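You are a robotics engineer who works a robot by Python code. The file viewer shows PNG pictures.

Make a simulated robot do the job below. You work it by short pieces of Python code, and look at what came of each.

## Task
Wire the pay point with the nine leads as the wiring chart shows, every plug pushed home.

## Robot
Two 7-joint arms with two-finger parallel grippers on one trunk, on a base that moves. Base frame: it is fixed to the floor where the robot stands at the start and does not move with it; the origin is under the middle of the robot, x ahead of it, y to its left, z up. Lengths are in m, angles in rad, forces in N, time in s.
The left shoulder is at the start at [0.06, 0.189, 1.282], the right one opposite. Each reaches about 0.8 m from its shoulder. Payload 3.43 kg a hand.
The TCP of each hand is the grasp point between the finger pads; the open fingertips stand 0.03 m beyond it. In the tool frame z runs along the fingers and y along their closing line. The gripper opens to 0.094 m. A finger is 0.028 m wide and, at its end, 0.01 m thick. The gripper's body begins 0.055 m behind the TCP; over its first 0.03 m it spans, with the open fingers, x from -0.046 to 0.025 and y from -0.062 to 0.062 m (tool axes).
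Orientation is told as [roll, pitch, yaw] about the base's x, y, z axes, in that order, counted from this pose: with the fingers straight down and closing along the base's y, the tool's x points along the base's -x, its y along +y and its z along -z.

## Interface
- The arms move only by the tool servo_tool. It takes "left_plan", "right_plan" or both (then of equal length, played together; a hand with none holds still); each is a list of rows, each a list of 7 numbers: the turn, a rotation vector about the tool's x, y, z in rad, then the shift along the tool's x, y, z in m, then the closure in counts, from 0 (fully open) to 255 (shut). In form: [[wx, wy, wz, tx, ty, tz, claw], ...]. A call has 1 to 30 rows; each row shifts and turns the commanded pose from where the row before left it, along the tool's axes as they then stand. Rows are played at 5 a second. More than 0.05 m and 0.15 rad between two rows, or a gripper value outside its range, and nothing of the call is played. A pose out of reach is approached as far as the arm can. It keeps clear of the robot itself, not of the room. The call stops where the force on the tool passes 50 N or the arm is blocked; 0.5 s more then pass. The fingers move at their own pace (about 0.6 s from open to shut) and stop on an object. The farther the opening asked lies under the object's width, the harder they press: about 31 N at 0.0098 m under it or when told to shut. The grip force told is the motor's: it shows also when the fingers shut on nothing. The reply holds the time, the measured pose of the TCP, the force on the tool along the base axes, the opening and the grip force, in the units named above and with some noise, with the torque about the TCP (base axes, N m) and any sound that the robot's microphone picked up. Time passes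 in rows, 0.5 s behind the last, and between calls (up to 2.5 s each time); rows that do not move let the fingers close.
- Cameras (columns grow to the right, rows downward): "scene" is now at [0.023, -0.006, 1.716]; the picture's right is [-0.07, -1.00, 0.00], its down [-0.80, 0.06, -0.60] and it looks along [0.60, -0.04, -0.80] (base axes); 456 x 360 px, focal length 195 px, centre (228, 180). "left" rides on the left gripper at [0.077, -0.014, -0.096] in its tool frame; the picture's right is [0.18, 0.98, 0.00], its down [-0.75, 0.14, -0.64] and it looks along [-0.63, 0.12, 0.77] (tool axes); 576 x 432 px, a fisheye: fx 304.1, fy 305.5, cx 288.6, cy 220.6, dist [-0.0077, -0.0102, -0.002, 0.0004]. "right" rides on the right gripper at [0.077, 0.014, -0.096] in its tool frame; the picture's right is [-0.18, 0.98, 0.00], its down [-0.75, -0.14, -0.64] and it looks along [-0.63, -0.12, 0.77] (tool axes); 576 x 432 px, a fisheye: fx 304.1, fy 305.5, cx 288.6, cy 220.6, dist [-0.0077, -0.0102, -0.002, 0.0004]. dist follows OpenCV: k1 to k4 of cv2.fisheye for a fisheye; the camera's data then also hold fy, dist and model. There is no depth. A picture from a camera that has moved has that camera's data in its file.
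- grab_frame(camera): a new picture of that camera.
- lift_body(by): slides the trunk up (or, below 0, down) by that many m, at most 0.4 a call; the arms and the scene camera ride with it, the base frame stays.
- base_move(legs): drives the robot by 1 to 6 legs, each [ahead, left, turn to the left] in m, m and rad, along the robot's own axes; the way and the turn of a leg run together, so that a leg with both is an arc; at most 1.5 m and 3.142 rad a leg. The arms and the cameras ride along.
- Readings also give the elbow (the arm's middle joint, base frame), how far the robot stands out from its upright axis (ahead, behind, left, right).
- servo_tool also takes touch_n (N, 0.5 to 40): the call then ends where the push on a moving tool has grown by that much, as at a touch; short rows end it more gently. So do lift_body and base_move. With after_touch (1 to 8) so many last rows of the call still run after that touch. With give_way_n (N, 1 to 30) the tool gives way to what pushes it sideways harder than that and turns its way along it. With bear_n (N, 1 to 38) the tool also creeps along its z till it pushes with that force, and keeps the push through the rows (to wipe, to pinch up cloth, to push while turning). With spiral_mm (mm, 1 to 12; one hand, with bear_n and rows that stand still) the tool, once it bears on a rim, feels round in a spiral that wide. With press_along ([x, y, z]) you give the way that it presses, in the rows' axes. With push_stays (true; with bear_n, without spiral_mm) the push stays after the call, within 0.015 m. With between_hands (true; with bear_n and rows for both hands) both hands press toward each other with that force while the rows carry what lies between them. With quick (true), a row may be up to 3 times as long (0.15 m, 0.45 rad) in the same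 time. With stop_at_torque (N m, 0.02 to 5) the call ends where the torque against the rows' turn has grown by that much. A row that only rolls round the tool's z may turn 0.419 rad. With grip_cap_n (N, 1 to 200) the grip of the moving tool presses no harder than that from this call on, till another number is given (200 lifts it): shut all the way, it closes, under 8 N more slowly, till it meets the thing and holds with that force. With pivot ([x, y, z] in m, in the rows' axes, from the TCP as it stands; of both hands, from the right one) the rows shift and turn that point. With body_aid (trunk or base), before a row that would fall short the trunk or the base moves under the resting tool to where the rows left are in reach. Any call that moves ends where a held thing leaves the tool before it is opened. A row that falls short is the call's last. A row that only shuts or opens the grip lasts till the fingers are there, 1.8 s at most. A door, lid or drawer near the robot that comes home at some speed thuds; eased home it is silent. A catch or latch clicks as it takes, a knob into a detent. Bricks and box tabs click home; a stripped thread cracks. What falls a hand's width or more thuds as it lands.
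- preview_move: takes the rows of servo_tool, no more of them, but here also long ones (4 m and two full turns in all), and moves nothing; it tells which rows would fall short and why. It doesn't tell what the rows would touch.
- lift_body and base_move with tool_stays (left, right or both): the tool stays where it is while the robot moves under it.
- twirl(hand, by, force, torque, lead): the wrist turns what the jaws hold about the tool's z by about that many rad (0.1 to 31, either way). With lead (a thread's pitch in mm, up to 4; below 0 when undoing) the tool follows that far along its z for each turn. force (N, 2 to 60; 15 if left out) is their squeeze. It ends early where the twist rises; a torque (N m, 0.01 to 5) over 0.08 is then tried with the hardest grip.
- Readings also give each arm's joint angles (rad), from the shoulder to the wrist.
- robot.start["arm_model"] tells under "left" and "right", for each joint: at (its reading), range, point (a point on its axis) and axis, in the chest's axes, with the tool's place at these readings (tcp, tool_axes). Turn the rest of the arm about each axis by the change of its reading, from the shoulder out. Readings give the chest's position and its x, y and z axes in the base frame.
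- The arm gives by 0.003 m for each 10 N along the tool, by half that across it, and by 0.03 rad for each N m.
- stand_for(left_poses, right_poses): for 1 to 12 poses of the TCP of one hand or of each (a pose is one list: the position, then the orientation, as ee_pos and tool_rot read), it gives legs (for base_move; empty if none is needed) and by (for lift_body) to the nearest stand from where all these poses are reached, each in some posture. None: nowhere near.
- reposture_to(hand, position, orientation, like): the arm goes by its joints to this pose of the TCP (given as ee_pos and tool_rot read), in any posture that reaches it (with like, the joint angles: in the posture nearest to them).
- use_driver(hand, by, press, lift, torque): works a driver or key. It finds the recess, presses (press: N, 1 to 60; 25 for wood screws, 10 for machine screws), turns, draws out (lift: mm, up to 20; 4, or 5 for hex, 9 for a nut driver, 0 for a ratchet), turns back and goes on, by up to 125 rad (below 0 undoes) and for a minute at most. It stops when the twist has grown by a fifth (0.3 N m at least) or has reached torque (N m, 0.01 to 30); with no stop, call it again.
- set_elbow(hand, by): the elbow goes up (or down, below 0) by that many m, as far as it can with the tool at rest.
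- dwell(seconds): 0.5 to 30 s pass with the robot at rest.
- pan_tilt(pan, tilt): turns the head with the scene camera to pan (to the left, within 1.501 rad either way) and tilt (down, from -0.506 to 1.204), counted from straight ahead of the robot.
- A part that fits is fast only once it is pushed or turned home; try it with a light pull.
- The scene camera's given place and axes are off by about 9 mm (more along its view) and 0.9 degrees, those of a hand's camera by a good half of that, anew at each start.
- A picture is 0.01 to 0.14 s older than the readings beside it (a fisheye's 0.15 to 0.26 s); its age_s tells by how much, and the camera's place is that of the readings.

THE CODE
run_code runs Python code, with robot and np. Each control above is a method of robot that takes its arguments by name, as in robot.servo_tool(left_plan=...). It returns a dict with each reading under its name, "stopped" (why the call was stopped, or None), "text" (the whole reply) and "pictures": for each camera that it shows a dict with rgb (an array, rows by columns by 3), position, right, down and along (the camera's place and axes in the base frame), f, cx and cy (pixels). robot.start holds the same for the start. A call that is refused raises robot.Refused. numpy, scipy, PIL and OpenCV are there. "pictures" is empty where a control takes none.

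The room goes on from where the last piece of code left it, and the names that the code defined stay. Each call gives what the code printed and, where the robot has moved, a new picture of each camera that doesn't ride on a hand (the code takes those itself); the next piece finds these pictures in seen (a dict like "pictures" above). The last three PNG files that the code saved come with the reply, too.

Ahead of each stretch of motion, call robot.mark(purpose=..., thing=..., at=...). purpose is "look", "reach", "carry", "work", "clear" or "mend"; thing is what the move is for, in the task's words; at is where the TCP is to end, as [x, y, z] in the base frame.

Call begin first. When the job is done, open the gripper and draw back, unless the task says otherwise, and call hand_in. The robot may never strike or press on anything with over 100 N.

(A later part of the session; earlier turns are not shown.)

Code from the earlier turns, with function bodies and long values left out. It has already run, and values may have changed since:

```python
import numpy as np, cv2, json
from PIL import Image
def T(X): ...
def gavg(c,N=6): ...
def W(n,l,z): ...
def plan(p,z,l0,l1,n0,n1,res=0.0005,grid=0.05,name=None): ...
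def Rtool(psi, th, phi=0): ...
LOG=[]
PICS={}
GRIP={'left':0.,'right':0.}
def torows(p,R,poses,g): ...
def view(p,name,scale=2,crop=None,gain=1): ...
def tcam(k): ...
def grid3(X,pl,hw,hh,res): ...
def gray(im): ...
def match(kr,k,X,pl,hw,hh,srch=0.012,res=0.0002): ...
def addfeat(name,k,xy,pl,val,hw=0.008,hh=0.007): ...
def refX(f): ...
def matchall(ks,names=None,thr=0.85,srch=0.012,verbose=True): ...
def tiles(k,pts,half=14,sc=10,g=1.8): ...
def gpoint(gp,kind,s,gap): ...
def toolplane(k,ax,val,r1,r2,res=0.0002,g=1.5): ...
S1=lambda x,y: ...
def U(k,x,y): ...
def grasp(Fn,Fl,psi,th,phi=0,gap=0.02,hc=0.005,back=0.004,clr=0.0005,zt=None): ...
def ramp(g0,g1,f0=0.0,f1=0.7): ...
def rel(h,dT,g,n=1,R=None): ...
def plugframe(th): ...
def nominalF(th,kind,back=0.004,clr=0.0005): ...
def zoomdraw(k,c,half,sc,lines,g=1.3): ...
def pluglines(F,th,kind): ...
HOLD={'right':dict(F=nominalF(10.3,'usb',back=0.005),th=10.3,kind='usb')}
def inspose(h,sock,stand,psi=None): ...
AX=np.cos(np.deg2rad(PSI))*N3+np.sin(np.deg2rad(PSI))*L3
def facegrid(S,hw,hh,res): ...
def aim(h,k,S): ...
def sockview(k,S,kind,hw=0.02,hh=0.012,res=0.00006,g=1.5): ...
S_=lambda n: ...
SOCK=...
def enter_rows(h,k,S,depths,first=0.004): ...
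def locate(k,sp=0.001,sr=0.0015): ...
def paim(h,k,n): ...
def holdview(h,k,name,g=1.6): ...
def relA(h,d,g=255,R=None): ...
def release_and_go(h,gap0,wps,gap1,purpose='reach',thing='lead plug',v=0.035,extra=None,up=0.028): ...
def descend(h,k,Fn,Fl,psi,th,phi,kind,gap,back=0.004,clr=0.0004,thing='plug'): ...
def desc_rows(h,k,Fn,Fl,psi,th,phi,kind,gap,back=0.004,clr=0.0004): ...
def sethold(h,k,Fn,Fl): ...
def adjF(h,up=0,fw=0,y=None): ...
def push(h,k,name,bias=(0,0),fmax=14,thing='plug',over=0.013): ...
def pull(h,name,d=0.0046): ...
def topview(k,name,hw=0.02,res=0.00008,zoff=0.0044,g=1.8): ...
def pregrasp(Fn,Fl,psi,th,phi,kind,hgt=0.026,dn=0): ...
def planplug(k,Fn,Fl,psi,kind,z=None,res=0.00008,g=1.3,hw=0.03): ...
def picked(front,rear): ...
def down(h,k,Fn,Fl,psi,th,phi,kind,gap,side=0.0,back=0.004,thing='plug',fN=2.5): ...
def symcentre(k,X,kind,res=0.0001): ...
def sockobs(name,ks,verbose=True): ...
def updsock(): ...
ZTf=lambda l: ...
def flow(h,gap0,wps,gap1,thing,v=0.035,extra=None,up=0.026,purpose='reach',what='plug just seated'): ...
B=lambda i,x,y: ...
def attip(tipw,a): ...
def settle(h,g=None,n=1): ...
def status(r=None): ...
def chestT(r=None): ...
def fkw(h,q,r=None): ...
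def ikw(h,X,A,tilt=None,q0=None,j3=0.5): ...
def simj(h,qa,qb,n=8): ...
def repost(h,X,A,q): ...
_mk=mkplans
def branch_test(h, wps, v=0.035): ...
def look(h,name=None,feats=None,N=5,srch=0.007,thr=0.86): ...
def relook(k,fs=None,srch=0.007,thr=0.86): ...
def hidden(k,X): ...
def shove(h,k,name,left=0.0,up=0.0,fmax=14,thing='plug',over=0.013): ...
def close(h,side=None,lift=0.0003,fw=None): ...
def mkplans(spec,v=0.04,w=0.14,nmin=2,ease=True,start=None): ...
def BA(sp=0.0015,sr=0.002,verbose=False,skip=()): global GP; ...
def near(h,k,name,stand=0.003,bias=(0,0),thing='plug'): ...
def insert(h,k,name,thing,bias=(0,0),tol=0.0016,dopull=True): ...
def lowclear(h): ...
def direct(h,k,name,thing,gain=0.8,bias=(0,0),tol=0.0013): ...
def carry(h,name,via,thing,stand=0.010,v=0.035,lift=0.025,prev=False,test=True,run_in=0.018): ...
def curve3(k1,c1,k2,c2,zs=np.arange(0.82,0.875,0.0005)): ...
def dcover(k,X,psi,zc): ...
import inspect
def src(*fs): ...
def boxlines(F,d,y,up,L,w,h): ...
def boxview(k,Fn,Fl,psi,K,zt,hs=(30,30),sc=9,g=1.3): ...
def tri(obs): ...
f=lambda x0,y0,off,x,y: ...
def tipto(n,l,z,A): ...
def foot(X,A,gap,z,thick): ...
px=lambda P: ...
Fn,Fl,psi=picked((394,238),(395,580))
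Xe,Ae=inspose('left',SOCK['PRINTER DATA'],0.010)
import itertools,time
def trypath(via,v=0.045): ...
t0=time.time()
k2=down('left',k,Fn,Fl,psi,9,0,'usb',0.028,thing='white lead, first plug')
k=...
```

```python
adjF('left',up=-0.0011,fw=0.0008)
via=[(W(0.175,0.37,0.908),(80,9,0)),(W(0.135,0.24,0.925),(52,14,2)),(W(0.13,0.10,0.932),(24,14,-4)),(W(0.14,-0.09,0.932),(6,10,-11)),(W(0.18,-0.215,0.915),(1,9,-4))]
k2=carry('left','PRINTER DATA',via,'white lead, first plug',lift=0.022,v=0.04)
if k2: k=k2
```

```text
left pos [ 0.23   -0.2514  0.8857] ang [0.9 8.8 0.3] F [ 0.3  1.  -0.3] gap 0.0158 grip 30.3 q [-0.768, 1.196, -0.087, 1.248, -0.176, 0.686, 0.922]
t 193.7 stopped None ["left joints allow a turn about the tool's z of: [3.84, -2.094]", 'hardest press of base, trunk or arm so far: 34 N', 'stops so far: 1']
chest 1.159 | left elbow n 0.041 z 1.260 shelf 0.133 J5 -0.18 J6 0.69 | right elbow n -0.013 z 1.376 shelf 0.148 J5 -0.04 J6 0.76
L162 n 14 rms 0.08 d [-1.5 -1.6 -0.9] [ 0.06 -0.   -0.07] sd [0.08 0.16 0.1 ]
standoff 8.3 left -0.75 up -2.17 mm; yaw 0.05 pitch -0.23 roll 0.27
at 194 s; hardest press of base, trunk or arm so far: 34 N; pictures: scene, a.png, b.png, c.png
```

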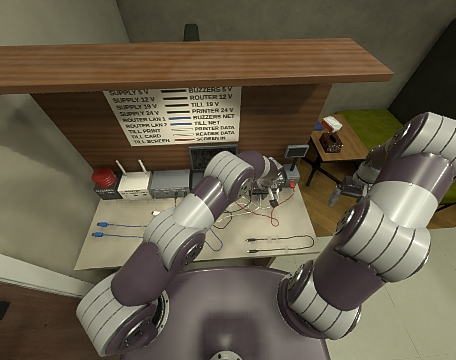

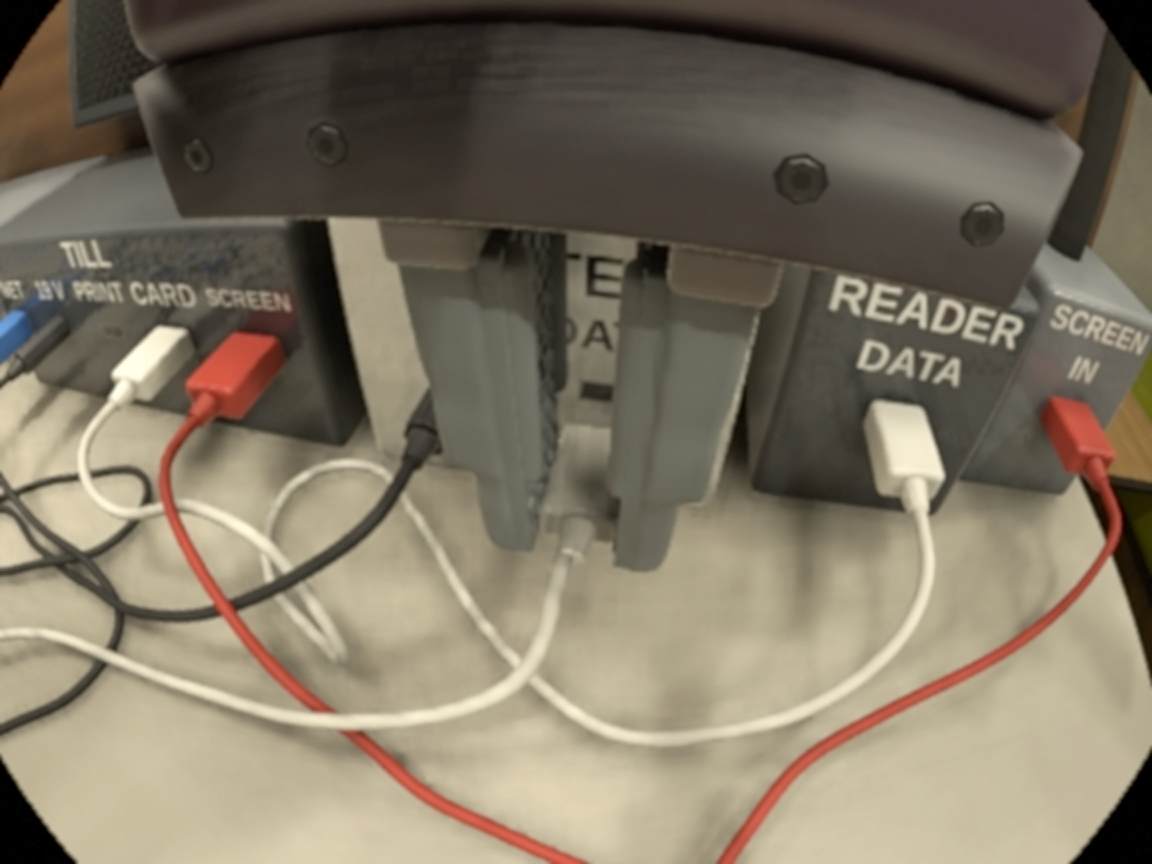

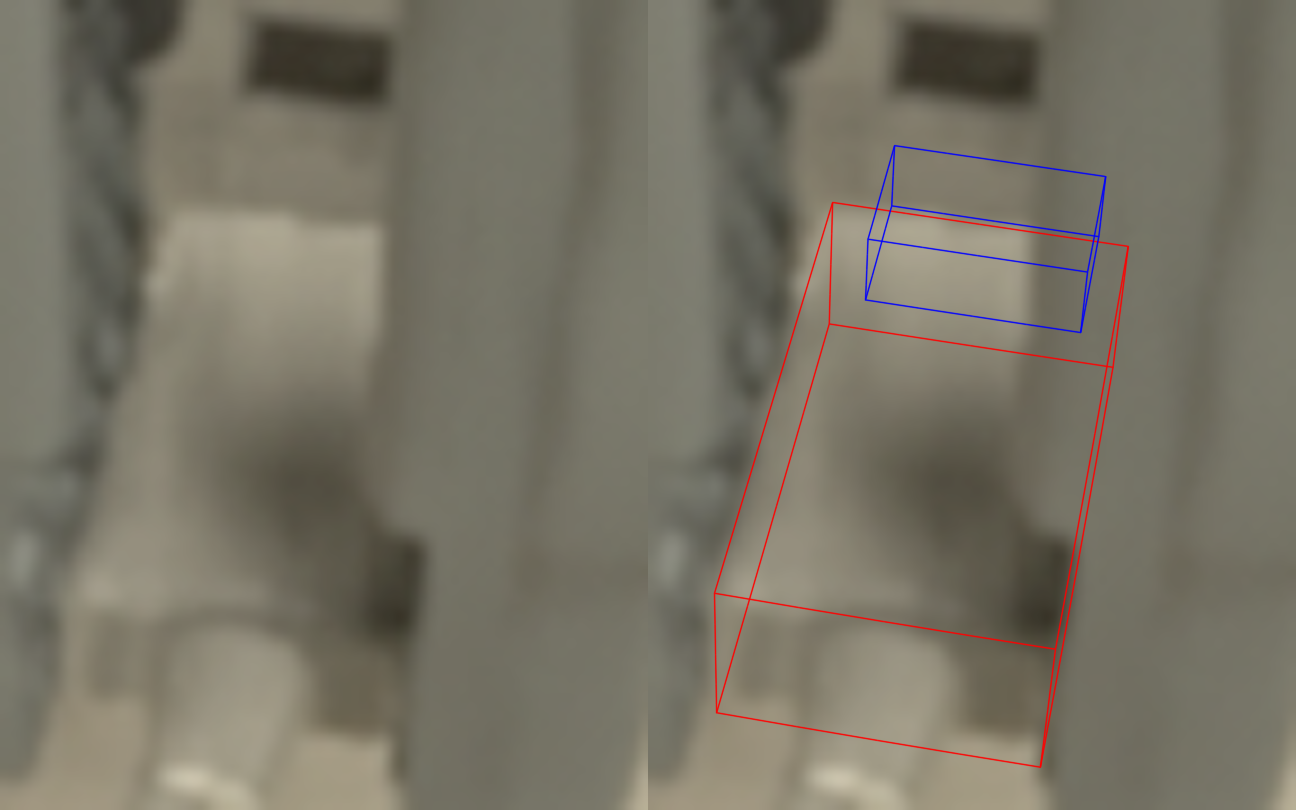

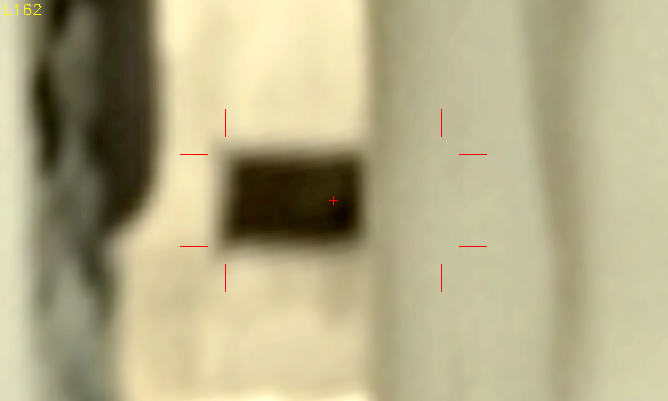

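```python
adjF('left',y=-0.0003)
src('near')
k,ok=direct('left',k,'PRINTER DATA','white lead, first plug'); print(k,ok); view(PICS[k],'a.png',2,gain=1.3)
```

```text
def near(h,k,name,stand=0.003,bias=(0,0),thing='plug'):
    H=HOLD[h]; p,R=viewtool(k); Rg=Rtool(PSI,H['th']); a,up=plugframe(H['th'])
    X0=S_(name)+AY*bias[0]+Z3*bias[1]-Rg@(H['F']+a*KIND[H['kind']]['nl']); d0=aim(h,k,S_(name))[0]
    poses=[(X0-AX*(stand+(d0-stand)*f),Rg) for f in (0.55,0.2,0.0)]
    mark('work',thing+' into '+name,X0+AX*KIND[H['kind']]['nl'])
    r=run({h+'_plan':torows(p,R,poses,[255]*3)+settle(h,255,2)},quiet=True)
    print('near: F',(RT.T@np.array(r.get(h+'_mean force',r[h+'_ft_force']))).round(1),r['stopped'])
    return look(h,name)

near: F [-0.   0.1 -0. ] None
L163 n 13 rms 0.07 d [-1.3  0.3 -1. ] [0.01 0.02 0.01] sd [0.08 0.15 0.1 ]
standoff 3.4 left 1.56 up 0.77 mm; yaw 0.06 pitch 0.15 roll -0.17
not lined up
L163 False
at 195 s; hardest press of base, trunk or arm so far: 34 N; pictures: scene, b.png, a.png
```

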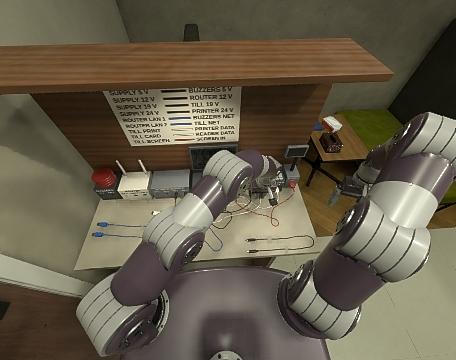

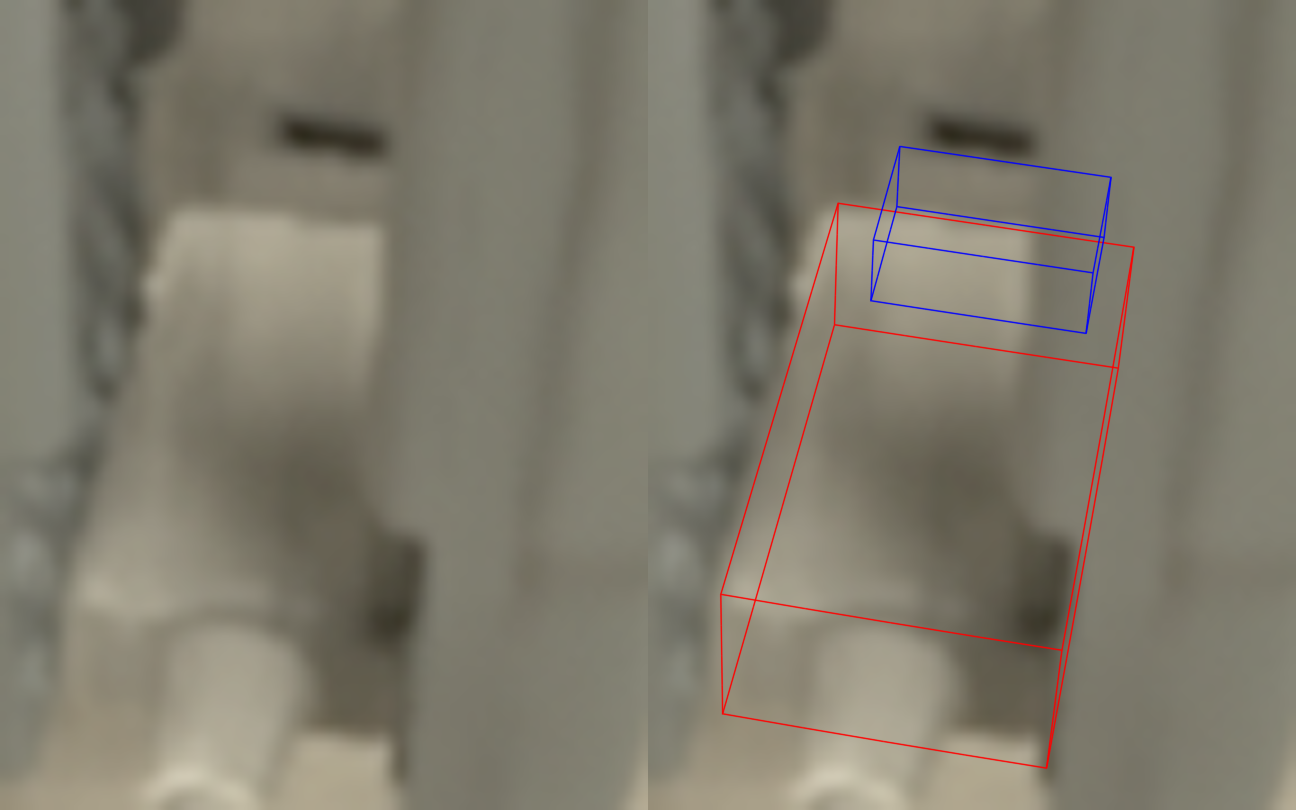

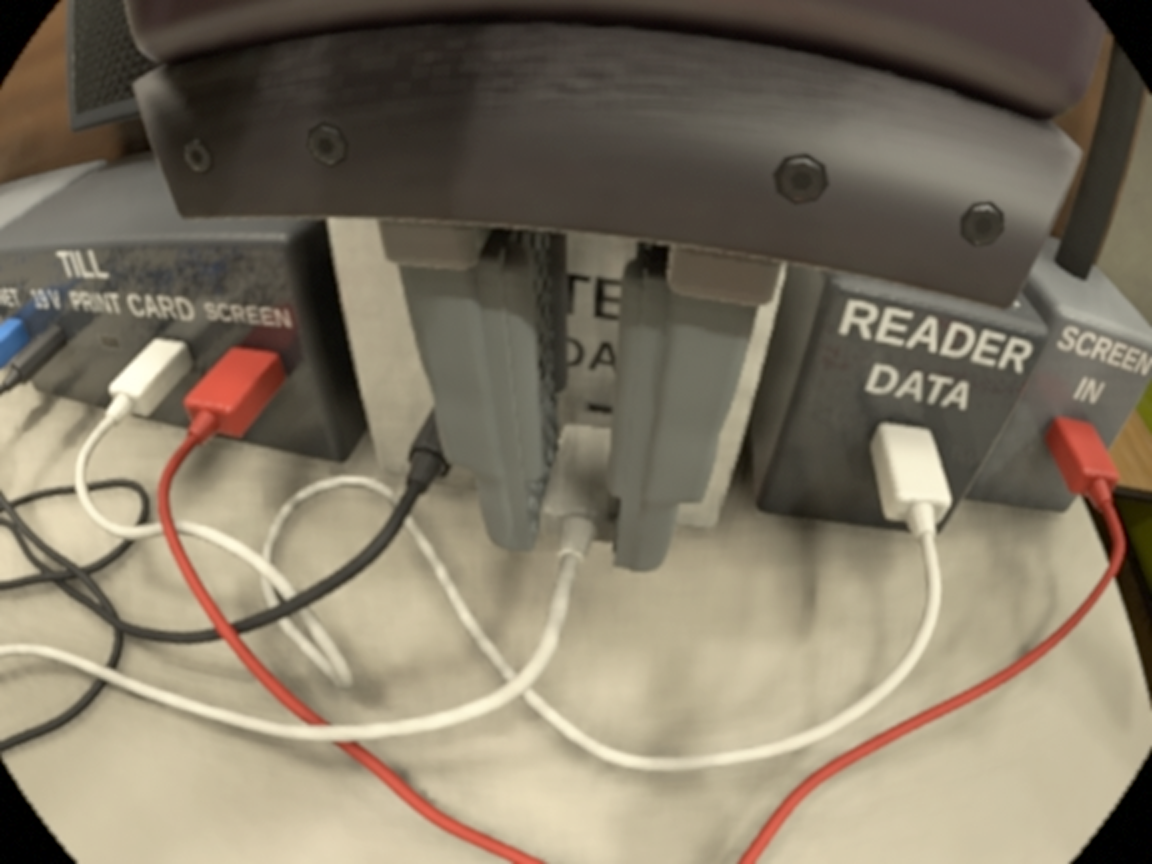

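```python
k,ok=shove('left',k,'PRINTER DATA',left=-0.0009,up=-0.0004,thing='white lead, first plug'); holdview('left',k,'b.png')
if ok: k=pull('left','PRINTER DATA',d=0.0036)
print(k,ok)
```

```text
push: stopped in row 11 (l ['heard: snap'] F [-4.6 -1.2 -1. ]
chest 1.159 | left elbow n 0.051 z 1.245 shelf 0.136 J5 -0.15 J6 0.74 | right elbow n -0.016 z 1.376 shelf 0.151 J5 -0.04 J6 0.76
L164 n 10 rms 0.08 d [-1.1  0.5 -0.9] [ 0.09 -0.01 -0.01] sd [0.08 0.17 0.09]
standoff -8.2 left -0.18 up -0.15 mm; yaw -0.09 pitch -0.53 roll -0.14
pull: F [ 3.  -3.6 -2. ] gap 0.0158 None []
L165 n 12 rms 0.08 d [-0.4  0.1 -0.8] [ 0.04  0.   -0.01] sd [0.07 0.15 0.08]
standoff -8.2 left -0.16 up -0.09 mm; yaw 0.13 pitch 0.39 roll -0.48
L165 True
at 198 s; hardest press of base, trunk or arm so far: 34 N; pictures: scene, b.png
```

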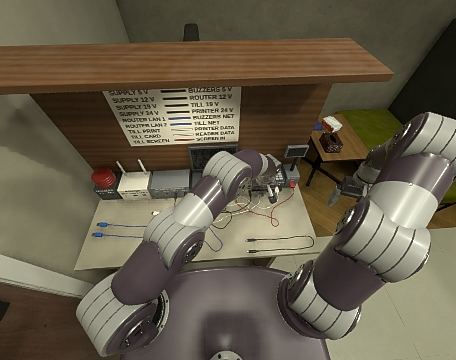

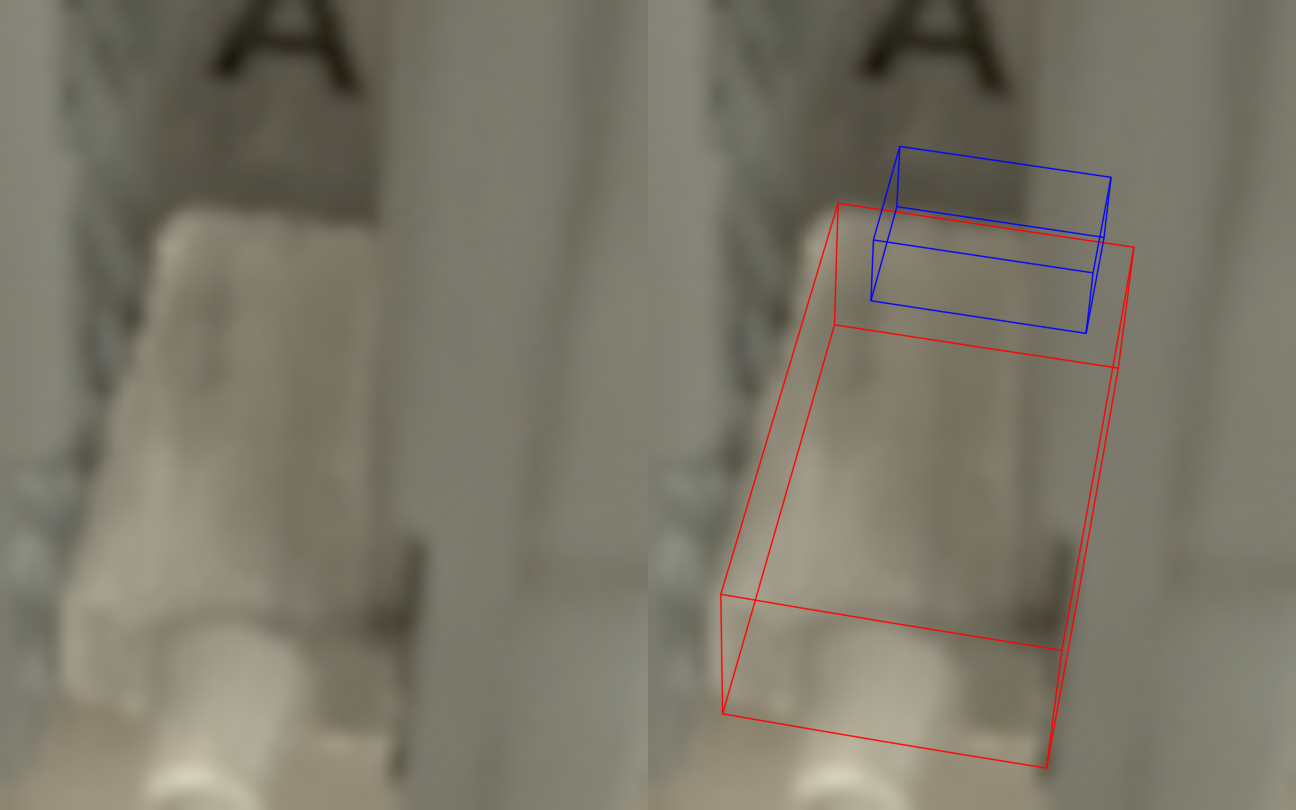

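```python
ps=gavg('scene',10); plan(ps,0.826,0.48,0.0,0.0,0.33,0.0004,name='a.png'); view(PICS[k],'b.png',2,gain=1.3)
```

```text
at 198 s; hardest press of base, trunk or arm so far: 34 N; pictures: a.png, b.png
```

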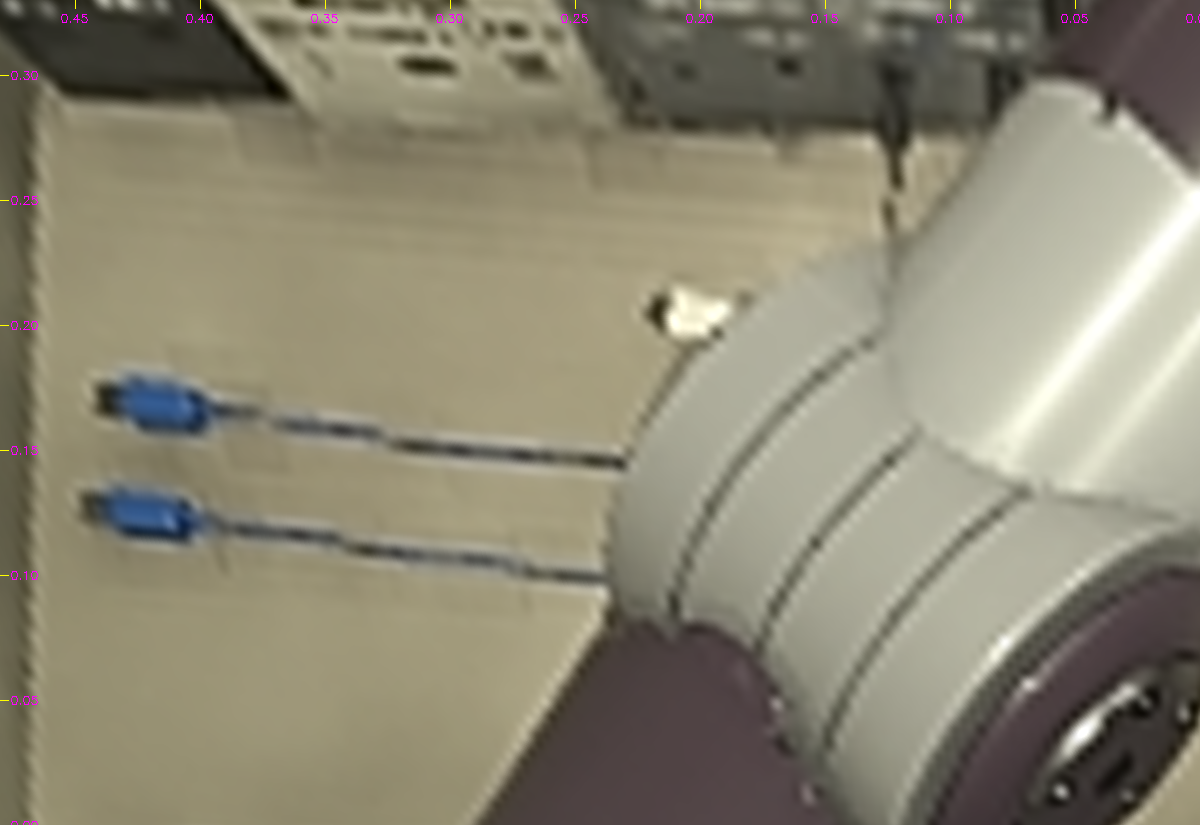

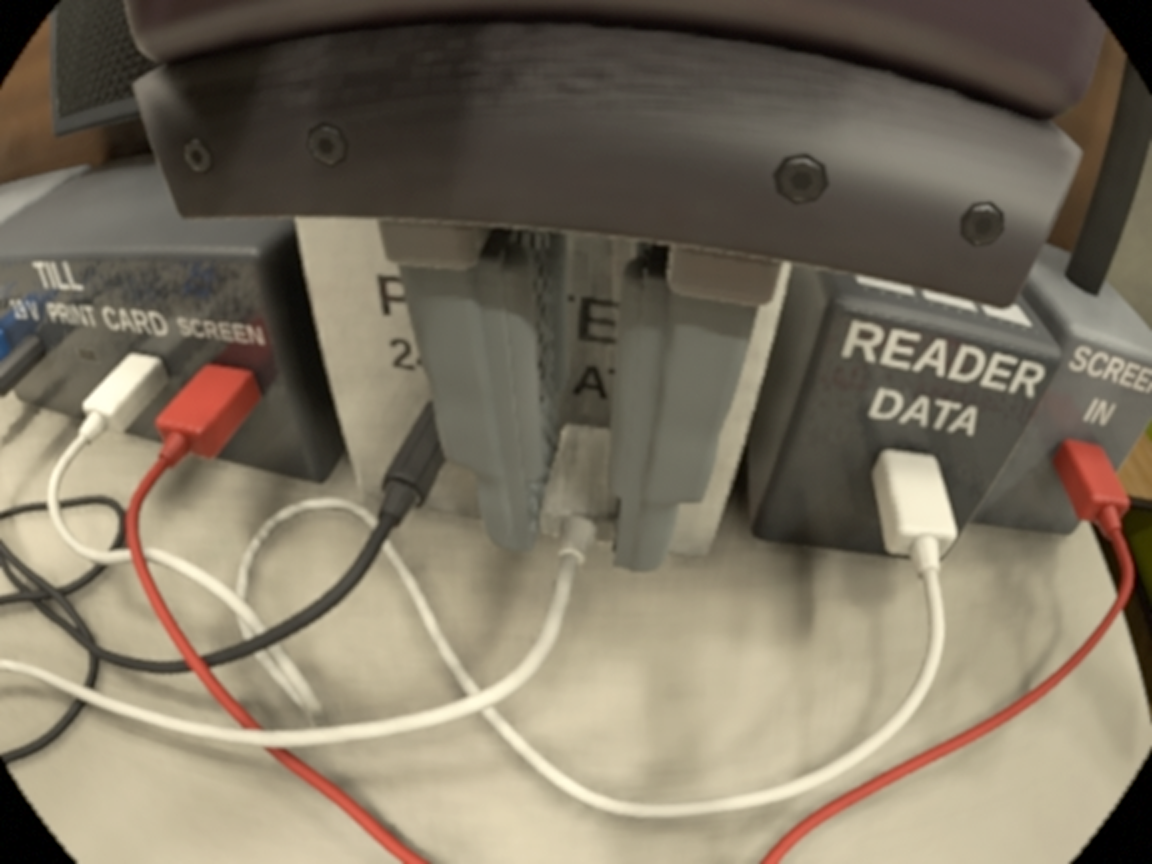

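```python
ZT=ZTf(0.2)-0.0003
Fn,Fl,psi=0.197,0.211,88
X,A=pregrasp(Fn,Fl,psi,9,0,'usb',hgt=0.032)
wps=[(W(0.215,-0.19,0.935),(22,7,0)),(W(0.212,0.0,0.94),(68,6,0)),(W(0.203,0.13,0.918),(85,8,0)),(X,A)]
bt=branch_test('left',wps); print(bt)
if 'every row' in bt[1]:
    r=flow('left',0.025,wps,0.028,'white lead, second plug',v=0.04,what='white plug in PRINTER DATA')
    if r:
        status(); k=look('left'); view(PICS[k],'a.png',2,gain=1.3); Image.fromarray(planplug(k,Fn,Fl,psi,'usb')).save('b.png')
```

```text
(16, 'every row is in reach')
opened: gap 0.0251 F [-0.1, 0.1, -0.3] None
left pos [0.194  0.1837 0.8862] ang [88.   9.   0.3] F [ 0.5 -0.   0.2] gap 0.0251 grip 0.1 q [0.11, 0.726, 0.257, 1.855, -0.508, 0.323, 1.913]
t 204.1 stopped None ["left joints allow a turn about the tool's z of: [4.887, -1.047]", 'hardest press of base, trunk or arm so far: 34 N', 'stops so far: 1']
chest z 1.1607
chest 1.161 | left elbow n 0.079 z 1.339 shelf 0.062 J5 -0.51 J6 0.32 | right elbow n -0.014 z 1.379 shelf 0.149 J5 -0.04 J6 0.76
L166 n 8 rms 0.21 d [-2.4  0.3  1.2] [ 0.06 -0.01  0.03] sd [0.19 0.11 0.2 ]
at 204 s; hardest press of base, trunk or arm so far: 34 N; pictures: scene, a.png, b.png
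```

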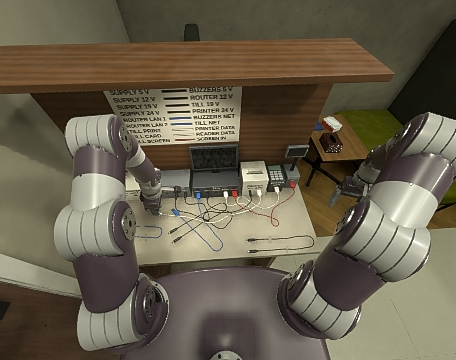

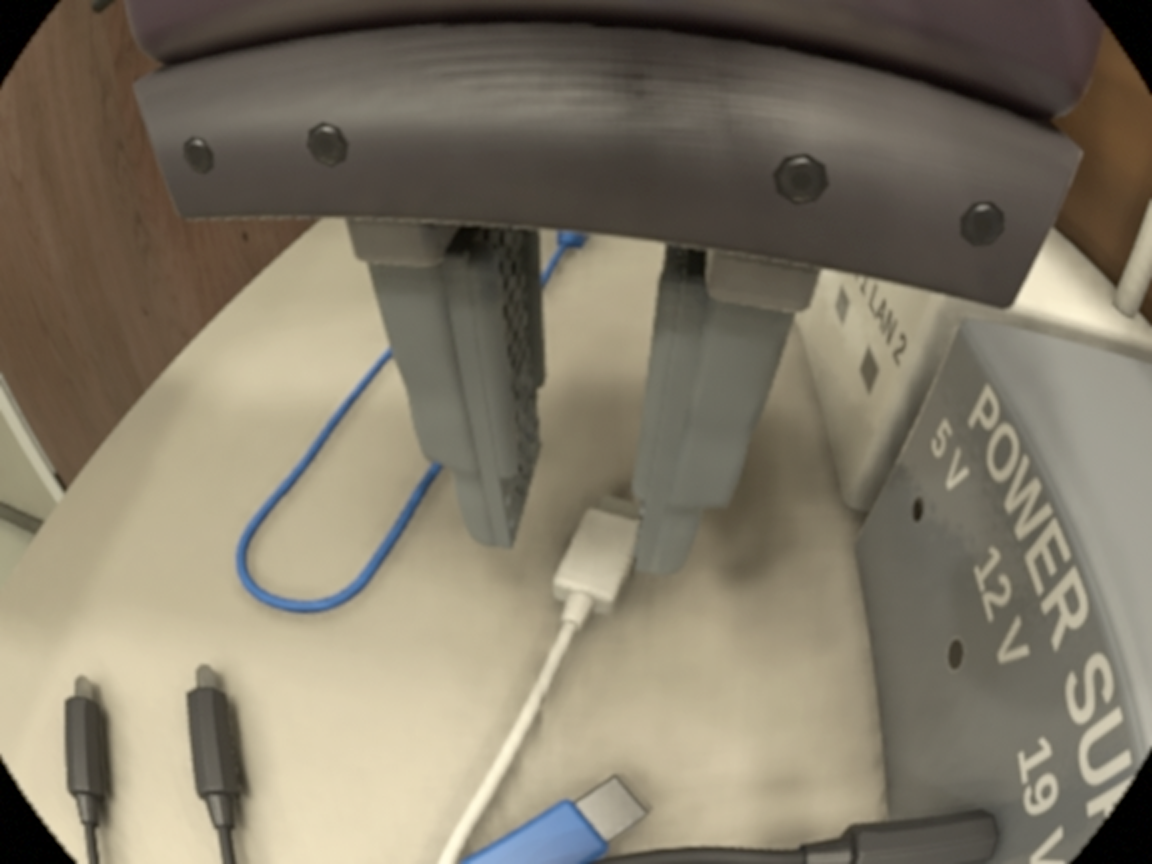

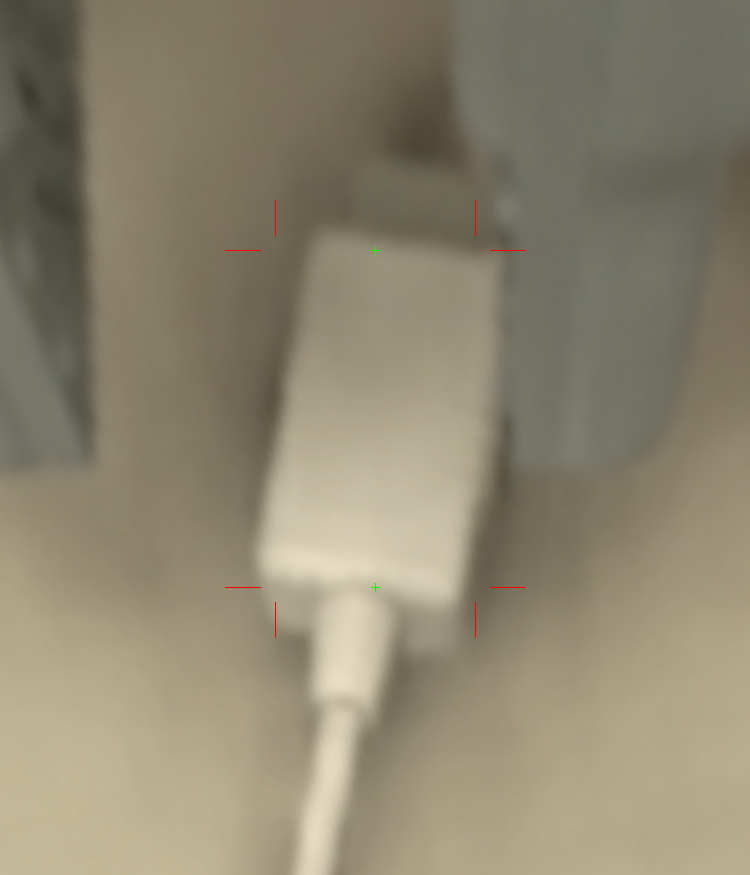

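```python
Fn,Fl,psi=picked((415,244),(358,584))
k2=down('left',k,Fn,Fl,psi,9,0,'usb',0.025,thing='white lead, second plug')
if k2:
    k=k2
    if lowclear('left')<0.0035: k=close('left'); view(PICS[k],'a.png',2,gain=1.3)
```

```text
F [0.2002 0.2114 0.83  ] psi 78.5 len 0.0276
Traceback (most recent call last):
  File "code121", line 2, in <module>
    k2=down('left',k,Fn,Fl,psi,9,0,'usb',0.025,thing='white lead, second plug')
  File "code41", line 12, in down
    r=run({h+'_plan':rows},touch_n=fN,quiet=True)
  File "code8", line 57, in run
    r=robot.servo_tool(**plans,**kw)
Refused: row 1 steps farther than a row can; nothing moved
at 204 s; hardest press of base, trunk or arm so far: 34 N; pictures: scene
```

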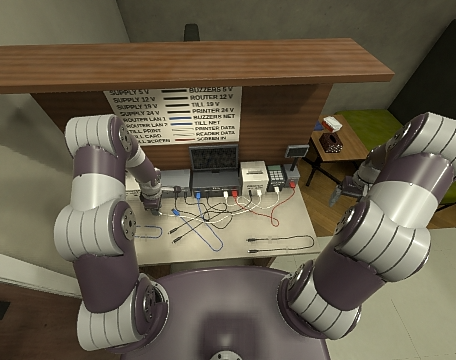

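```python
s_=inspect.getsource(down)
s_=s_.replace("    rows=torows(p0,Ra,poses,","""    rv=Rot.from_matrix(Ra.T@Rg).as_rotvec(); m=int(np.ceil(max(np.linalg.norm(rv)/0.12,np.linalg.norm(poses[0][0]-p0)/0.02)))
    poses=[(p0+(poses[0][0]-p0)*i/m,Ra@Rot.from_rotvec(rv*i/m).as_matrix()) for i in range(1,m)]+poses
    rows=torows(p0,Ra,poses,""")
SRC_down=s_; exec(s_)
k2=down('left',k,Fn,Fl,psi,9,0,'usb',0.025,thing='white lead, second plug')
if k2:
    k=k2
    if lowclear('left')<0.0035: k=close('left'); view(PICS[k],'a.png',2,gain=1.3)
```

```text
down: stopped in row 9 (left hand):  reading-target [ 0.6 -0.1  0.1] F [0.3, -0.1, -0.4] q [0.127, 0.771, 0.353, 1.784, -0.702, 0.23, 1.934]
L167 n 1 rms 0.03 d [-1.   0.3 -1.8] [ 0.01  0.01 -0.  ] sd [1.05 0.23 0.52]
seen-target [ 1.2 -0.  -0.8] tips over counter -0.9 mm ang [78.6  9.  -0.4]
fw 0.0 side 0.0 gap 0.016 grip 30.6 F [0.4, -0.5, -0.4] None
L168 n 2 rms 0.04 d [-1.1  0.3 -0.6] [0.01 0.   0.  ] sd [0.46 0.17 0.27]
vision-nominal: fw 1.3 up -0.1 side 0.2
at 208 s; hardest press of base, trunk or arm so far: 34 N; pictures: scene, b.png, a.png
```

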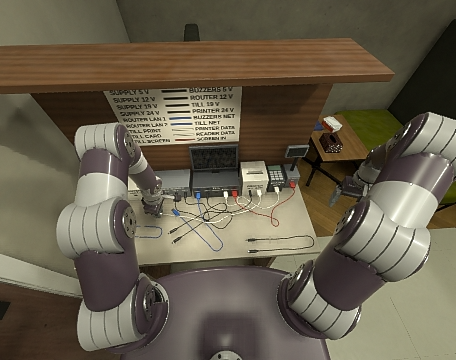

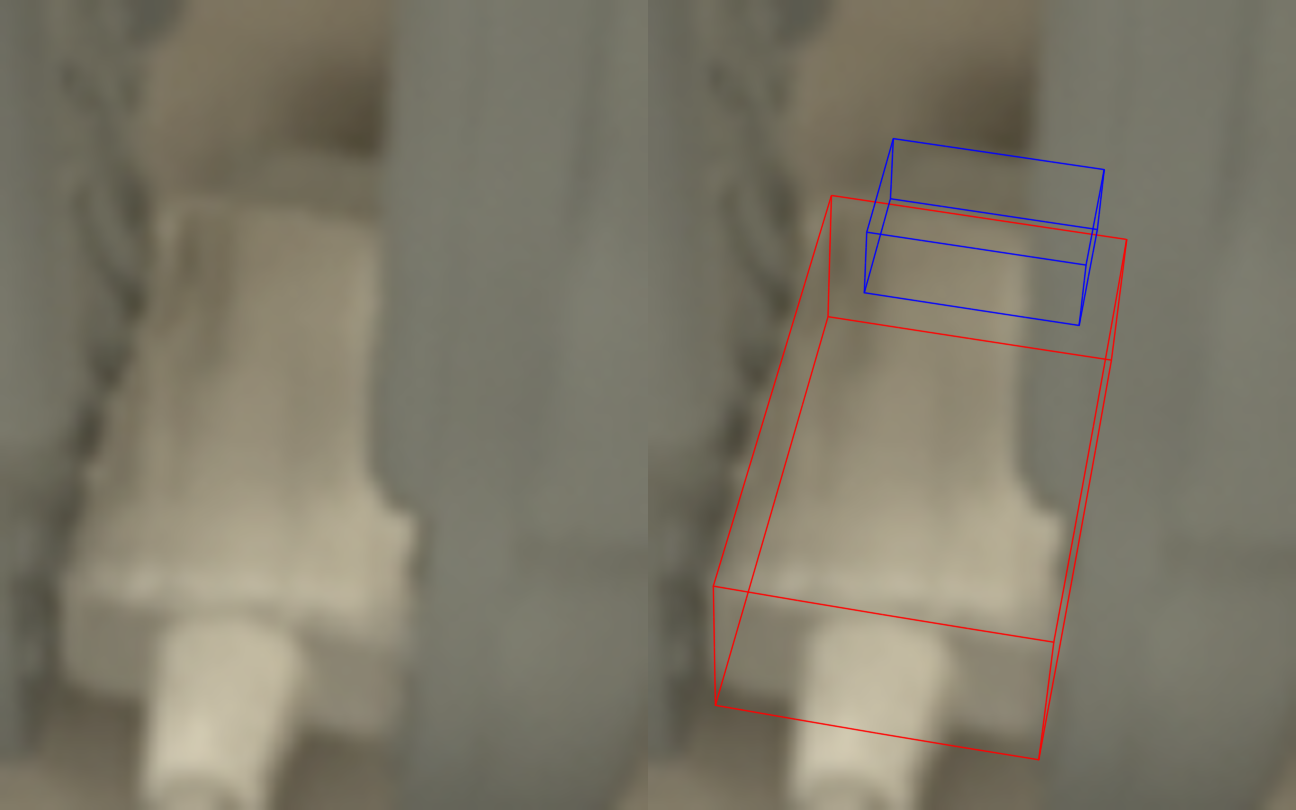

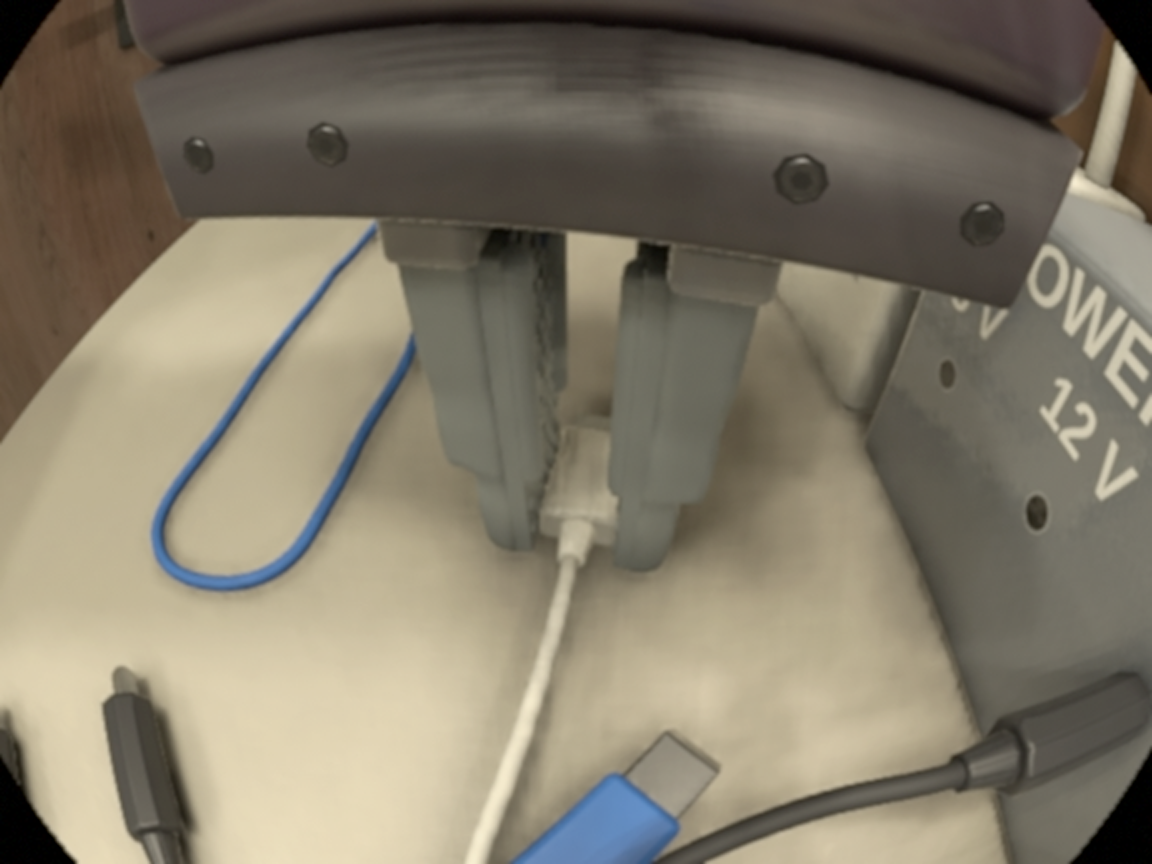

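```python
via=[(W(0.205,0.15,0.905),(74,8,0)),(W(0.212,0.045,0.935),(52,7,0)),(W(0.208,-0.04,0.925),(16,8,0))]
k2=carry('left','TILL PRINT',via,'white lead, second plug',lift=0.022,v=0.035,run_in=0.014)
if k2: k=k2
```

```text
left pos [ 0.225  -0.0625  0.8878] ang [1.  9.1 0.4] F [ 0.4  0.4 -0.4] gap 0.016 grip 30.9 q [-0.442, 0.827, 0.157, 1.751, -0.283, 0.278, 0.731]
t 211.7 stopped None ["left joints allow a turn about the tool's z of: [3.665, -2.269]", 'hardest press of base, trunk or arm so far: 34 N', 'stops so far: 1']
chest 1.159 | left elbow n 0.068 z 1.326 shelf 0.076 J5 -0.28 J6 0.28 | right elbow n -0.014 z 1.379 shelf 0.149 J5 -0.04 J6 0.76
L169 n 10 rms 0.18 d [-1.1  0.1 -0.6] [ 0.03 -0.01 -0.05] sd [0.1  0.15 0.11]
standoff 10.4 left 1.07 up -2.32 mm; yaw 0.11 pitch -0.04 roll 0.41
at 212 s; hardest press of base, trunk or arm so far: 34 N; pictures: scene, a.png, b.png, c.png
```

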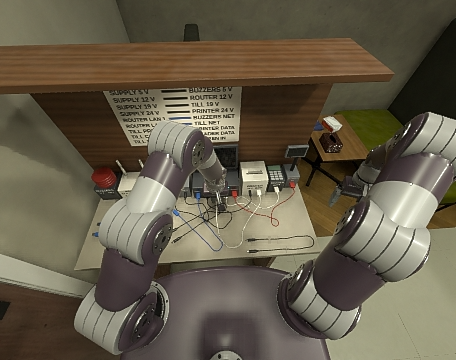

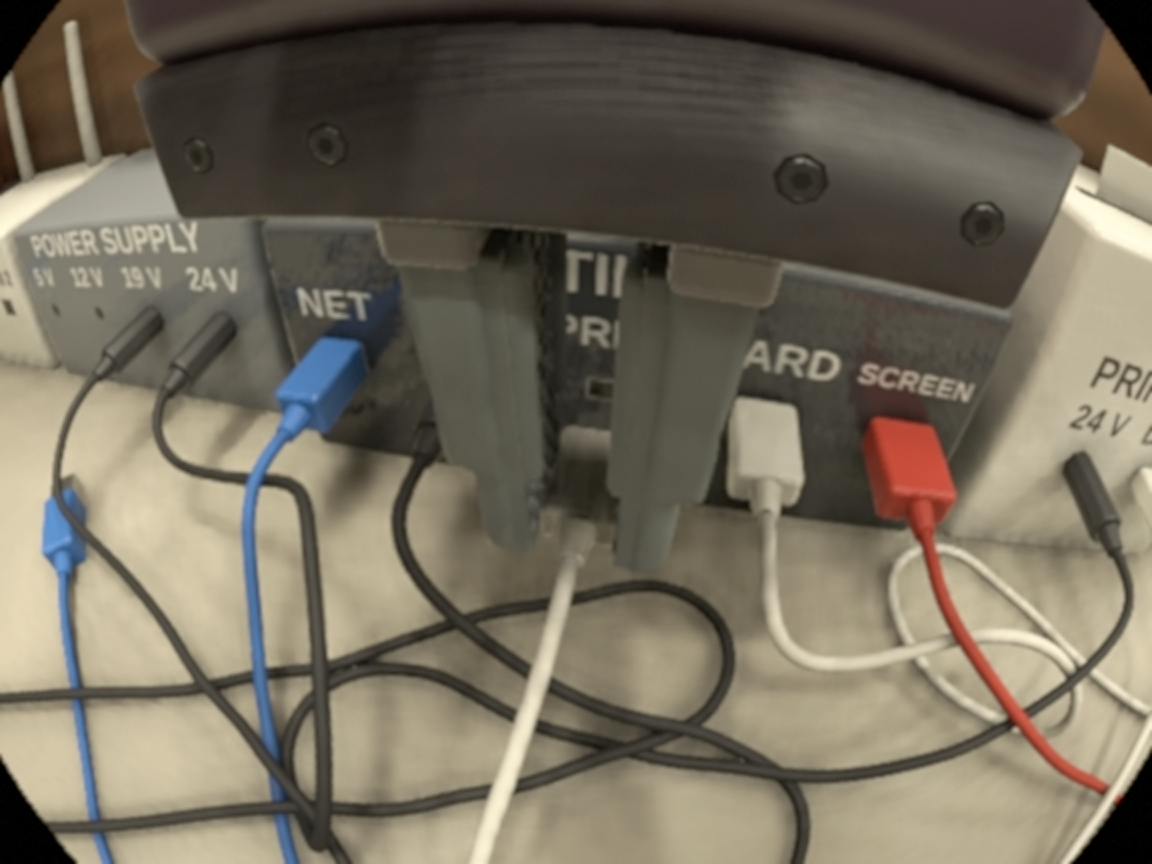

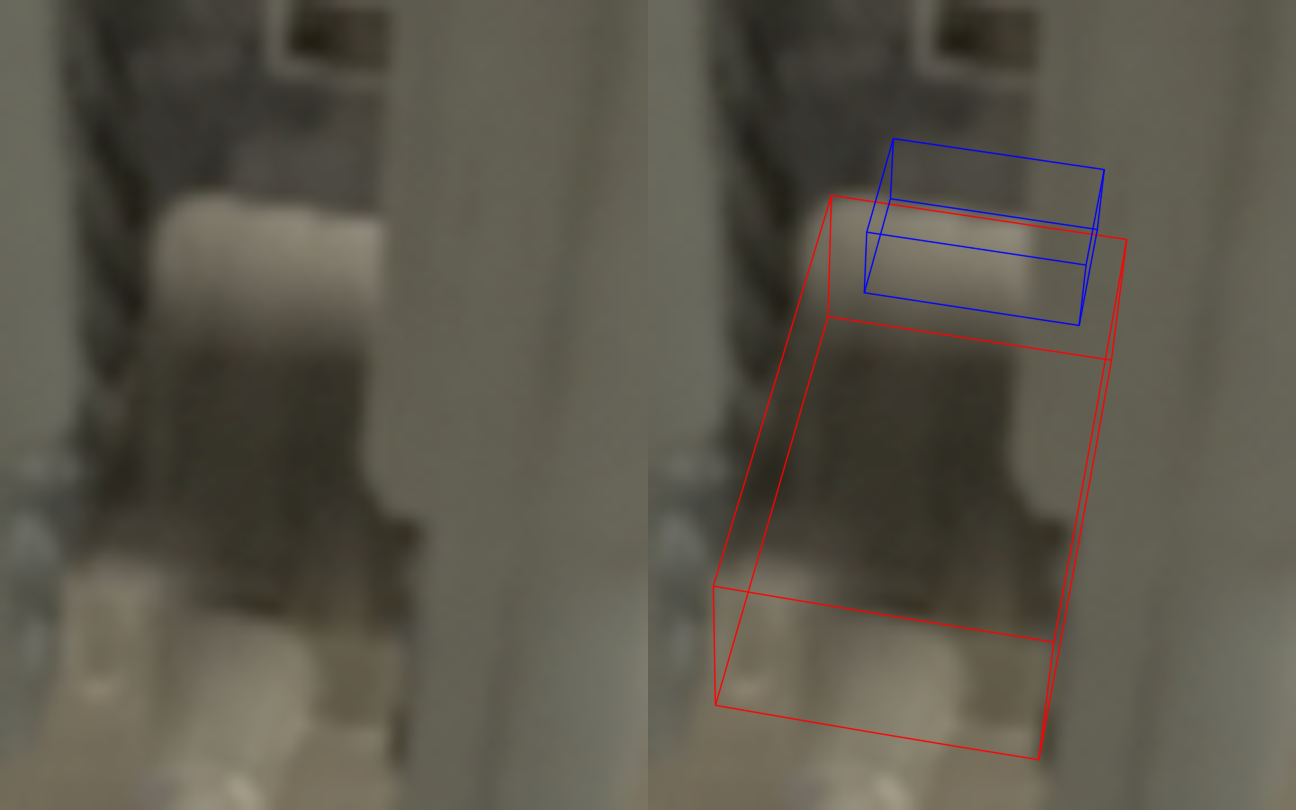

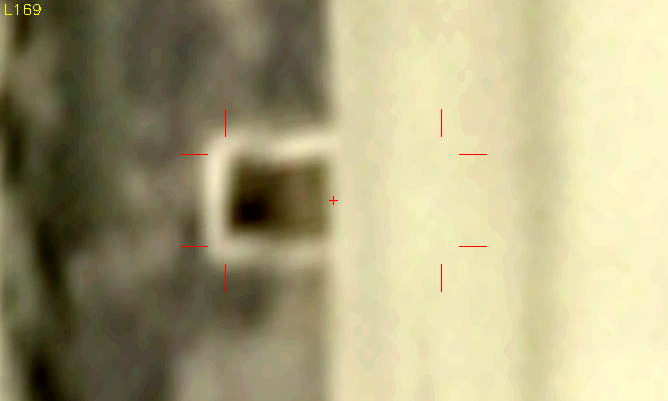

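```python
def twostage(h,k,name,thing,g0=0.7,tol=0.0017,bias=(0,0)):
    x=aim(h,k,S_(name)); el,eu=x[1]-bias[0],x[2]-bias[1]
    k=near(h,k,name,bias=(bias[0]+el*(1-g0),bias[1]+eu*(1-g0)),thing=thing); x=aim(h,k,S_(name)); el,eu=x[1]-bias[0],x[2]-bias[1]
    if np.hypot(el,eu)>tol: print('not lined up'); holdview(h,k,'b.png'); return k,False
    k,ok=shove(h,k,name,left=-el*0.6,up=-eu*0.6,thing=thing); holdview(h,k,'b.png')
    if ok: k=pull(h,name,d=0.0036)
    return k,ok
adjF('left',up=0.0003)
k,ok=twostage('left',k,'TILL PRINT','white lead, second plug'); print(k,ok); view(PICS[k],'a.png',2,gain=1.3)
```

```text
near: F [ 0.4  0.2 -0.2] None
L170 n 10 rms 0.22 d [-0.9  0.9 -0.2] [-0.01  0.01 -0.08] sd [0.1  0.15 0.1 ]
standoff 3.1 left -0.03 up -0.75 mm; yaw -0.34 pitch -0.24 roll -0.01
push: stopped in row 11 (l ['heard: snap'] F [-2.7  1.2  0.4]
chest 1.159 | left elbow n 0.074 z 1.320 shelf 0.073 J5 -0.19 J6 0.34 | right elbow n -0.014 z 1.379 shelf 0.149 J5 -0.04 J6 0.76
L171 n 8 rms 0.11 d [-0.6  0.1 -0.2] [-0.01  0.   -0.09] sd [0.12 0.15 0.12]
standoff -8.8 left -0.07 up -0.68 mm; yaw -0.49 pitch -0.85 roll 0.21
pull: F [ 1.6  0.2 -1. ] gap 0.016 None []
L172 n 7 rms 0.12 d [-0.7 -0.4 -0.7] [ 0.02 -0.   -0.07] sd [0.13 0.15 0.12]
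standoff -8.8 left 0.01 up -0.55 mm; yaw -0.00 pitch 0.17 roll -0.36
L172 True
at 216 s; hardest press of base, trunk or arm so far: 34 N; pictures: scene, b.png, a.png
```

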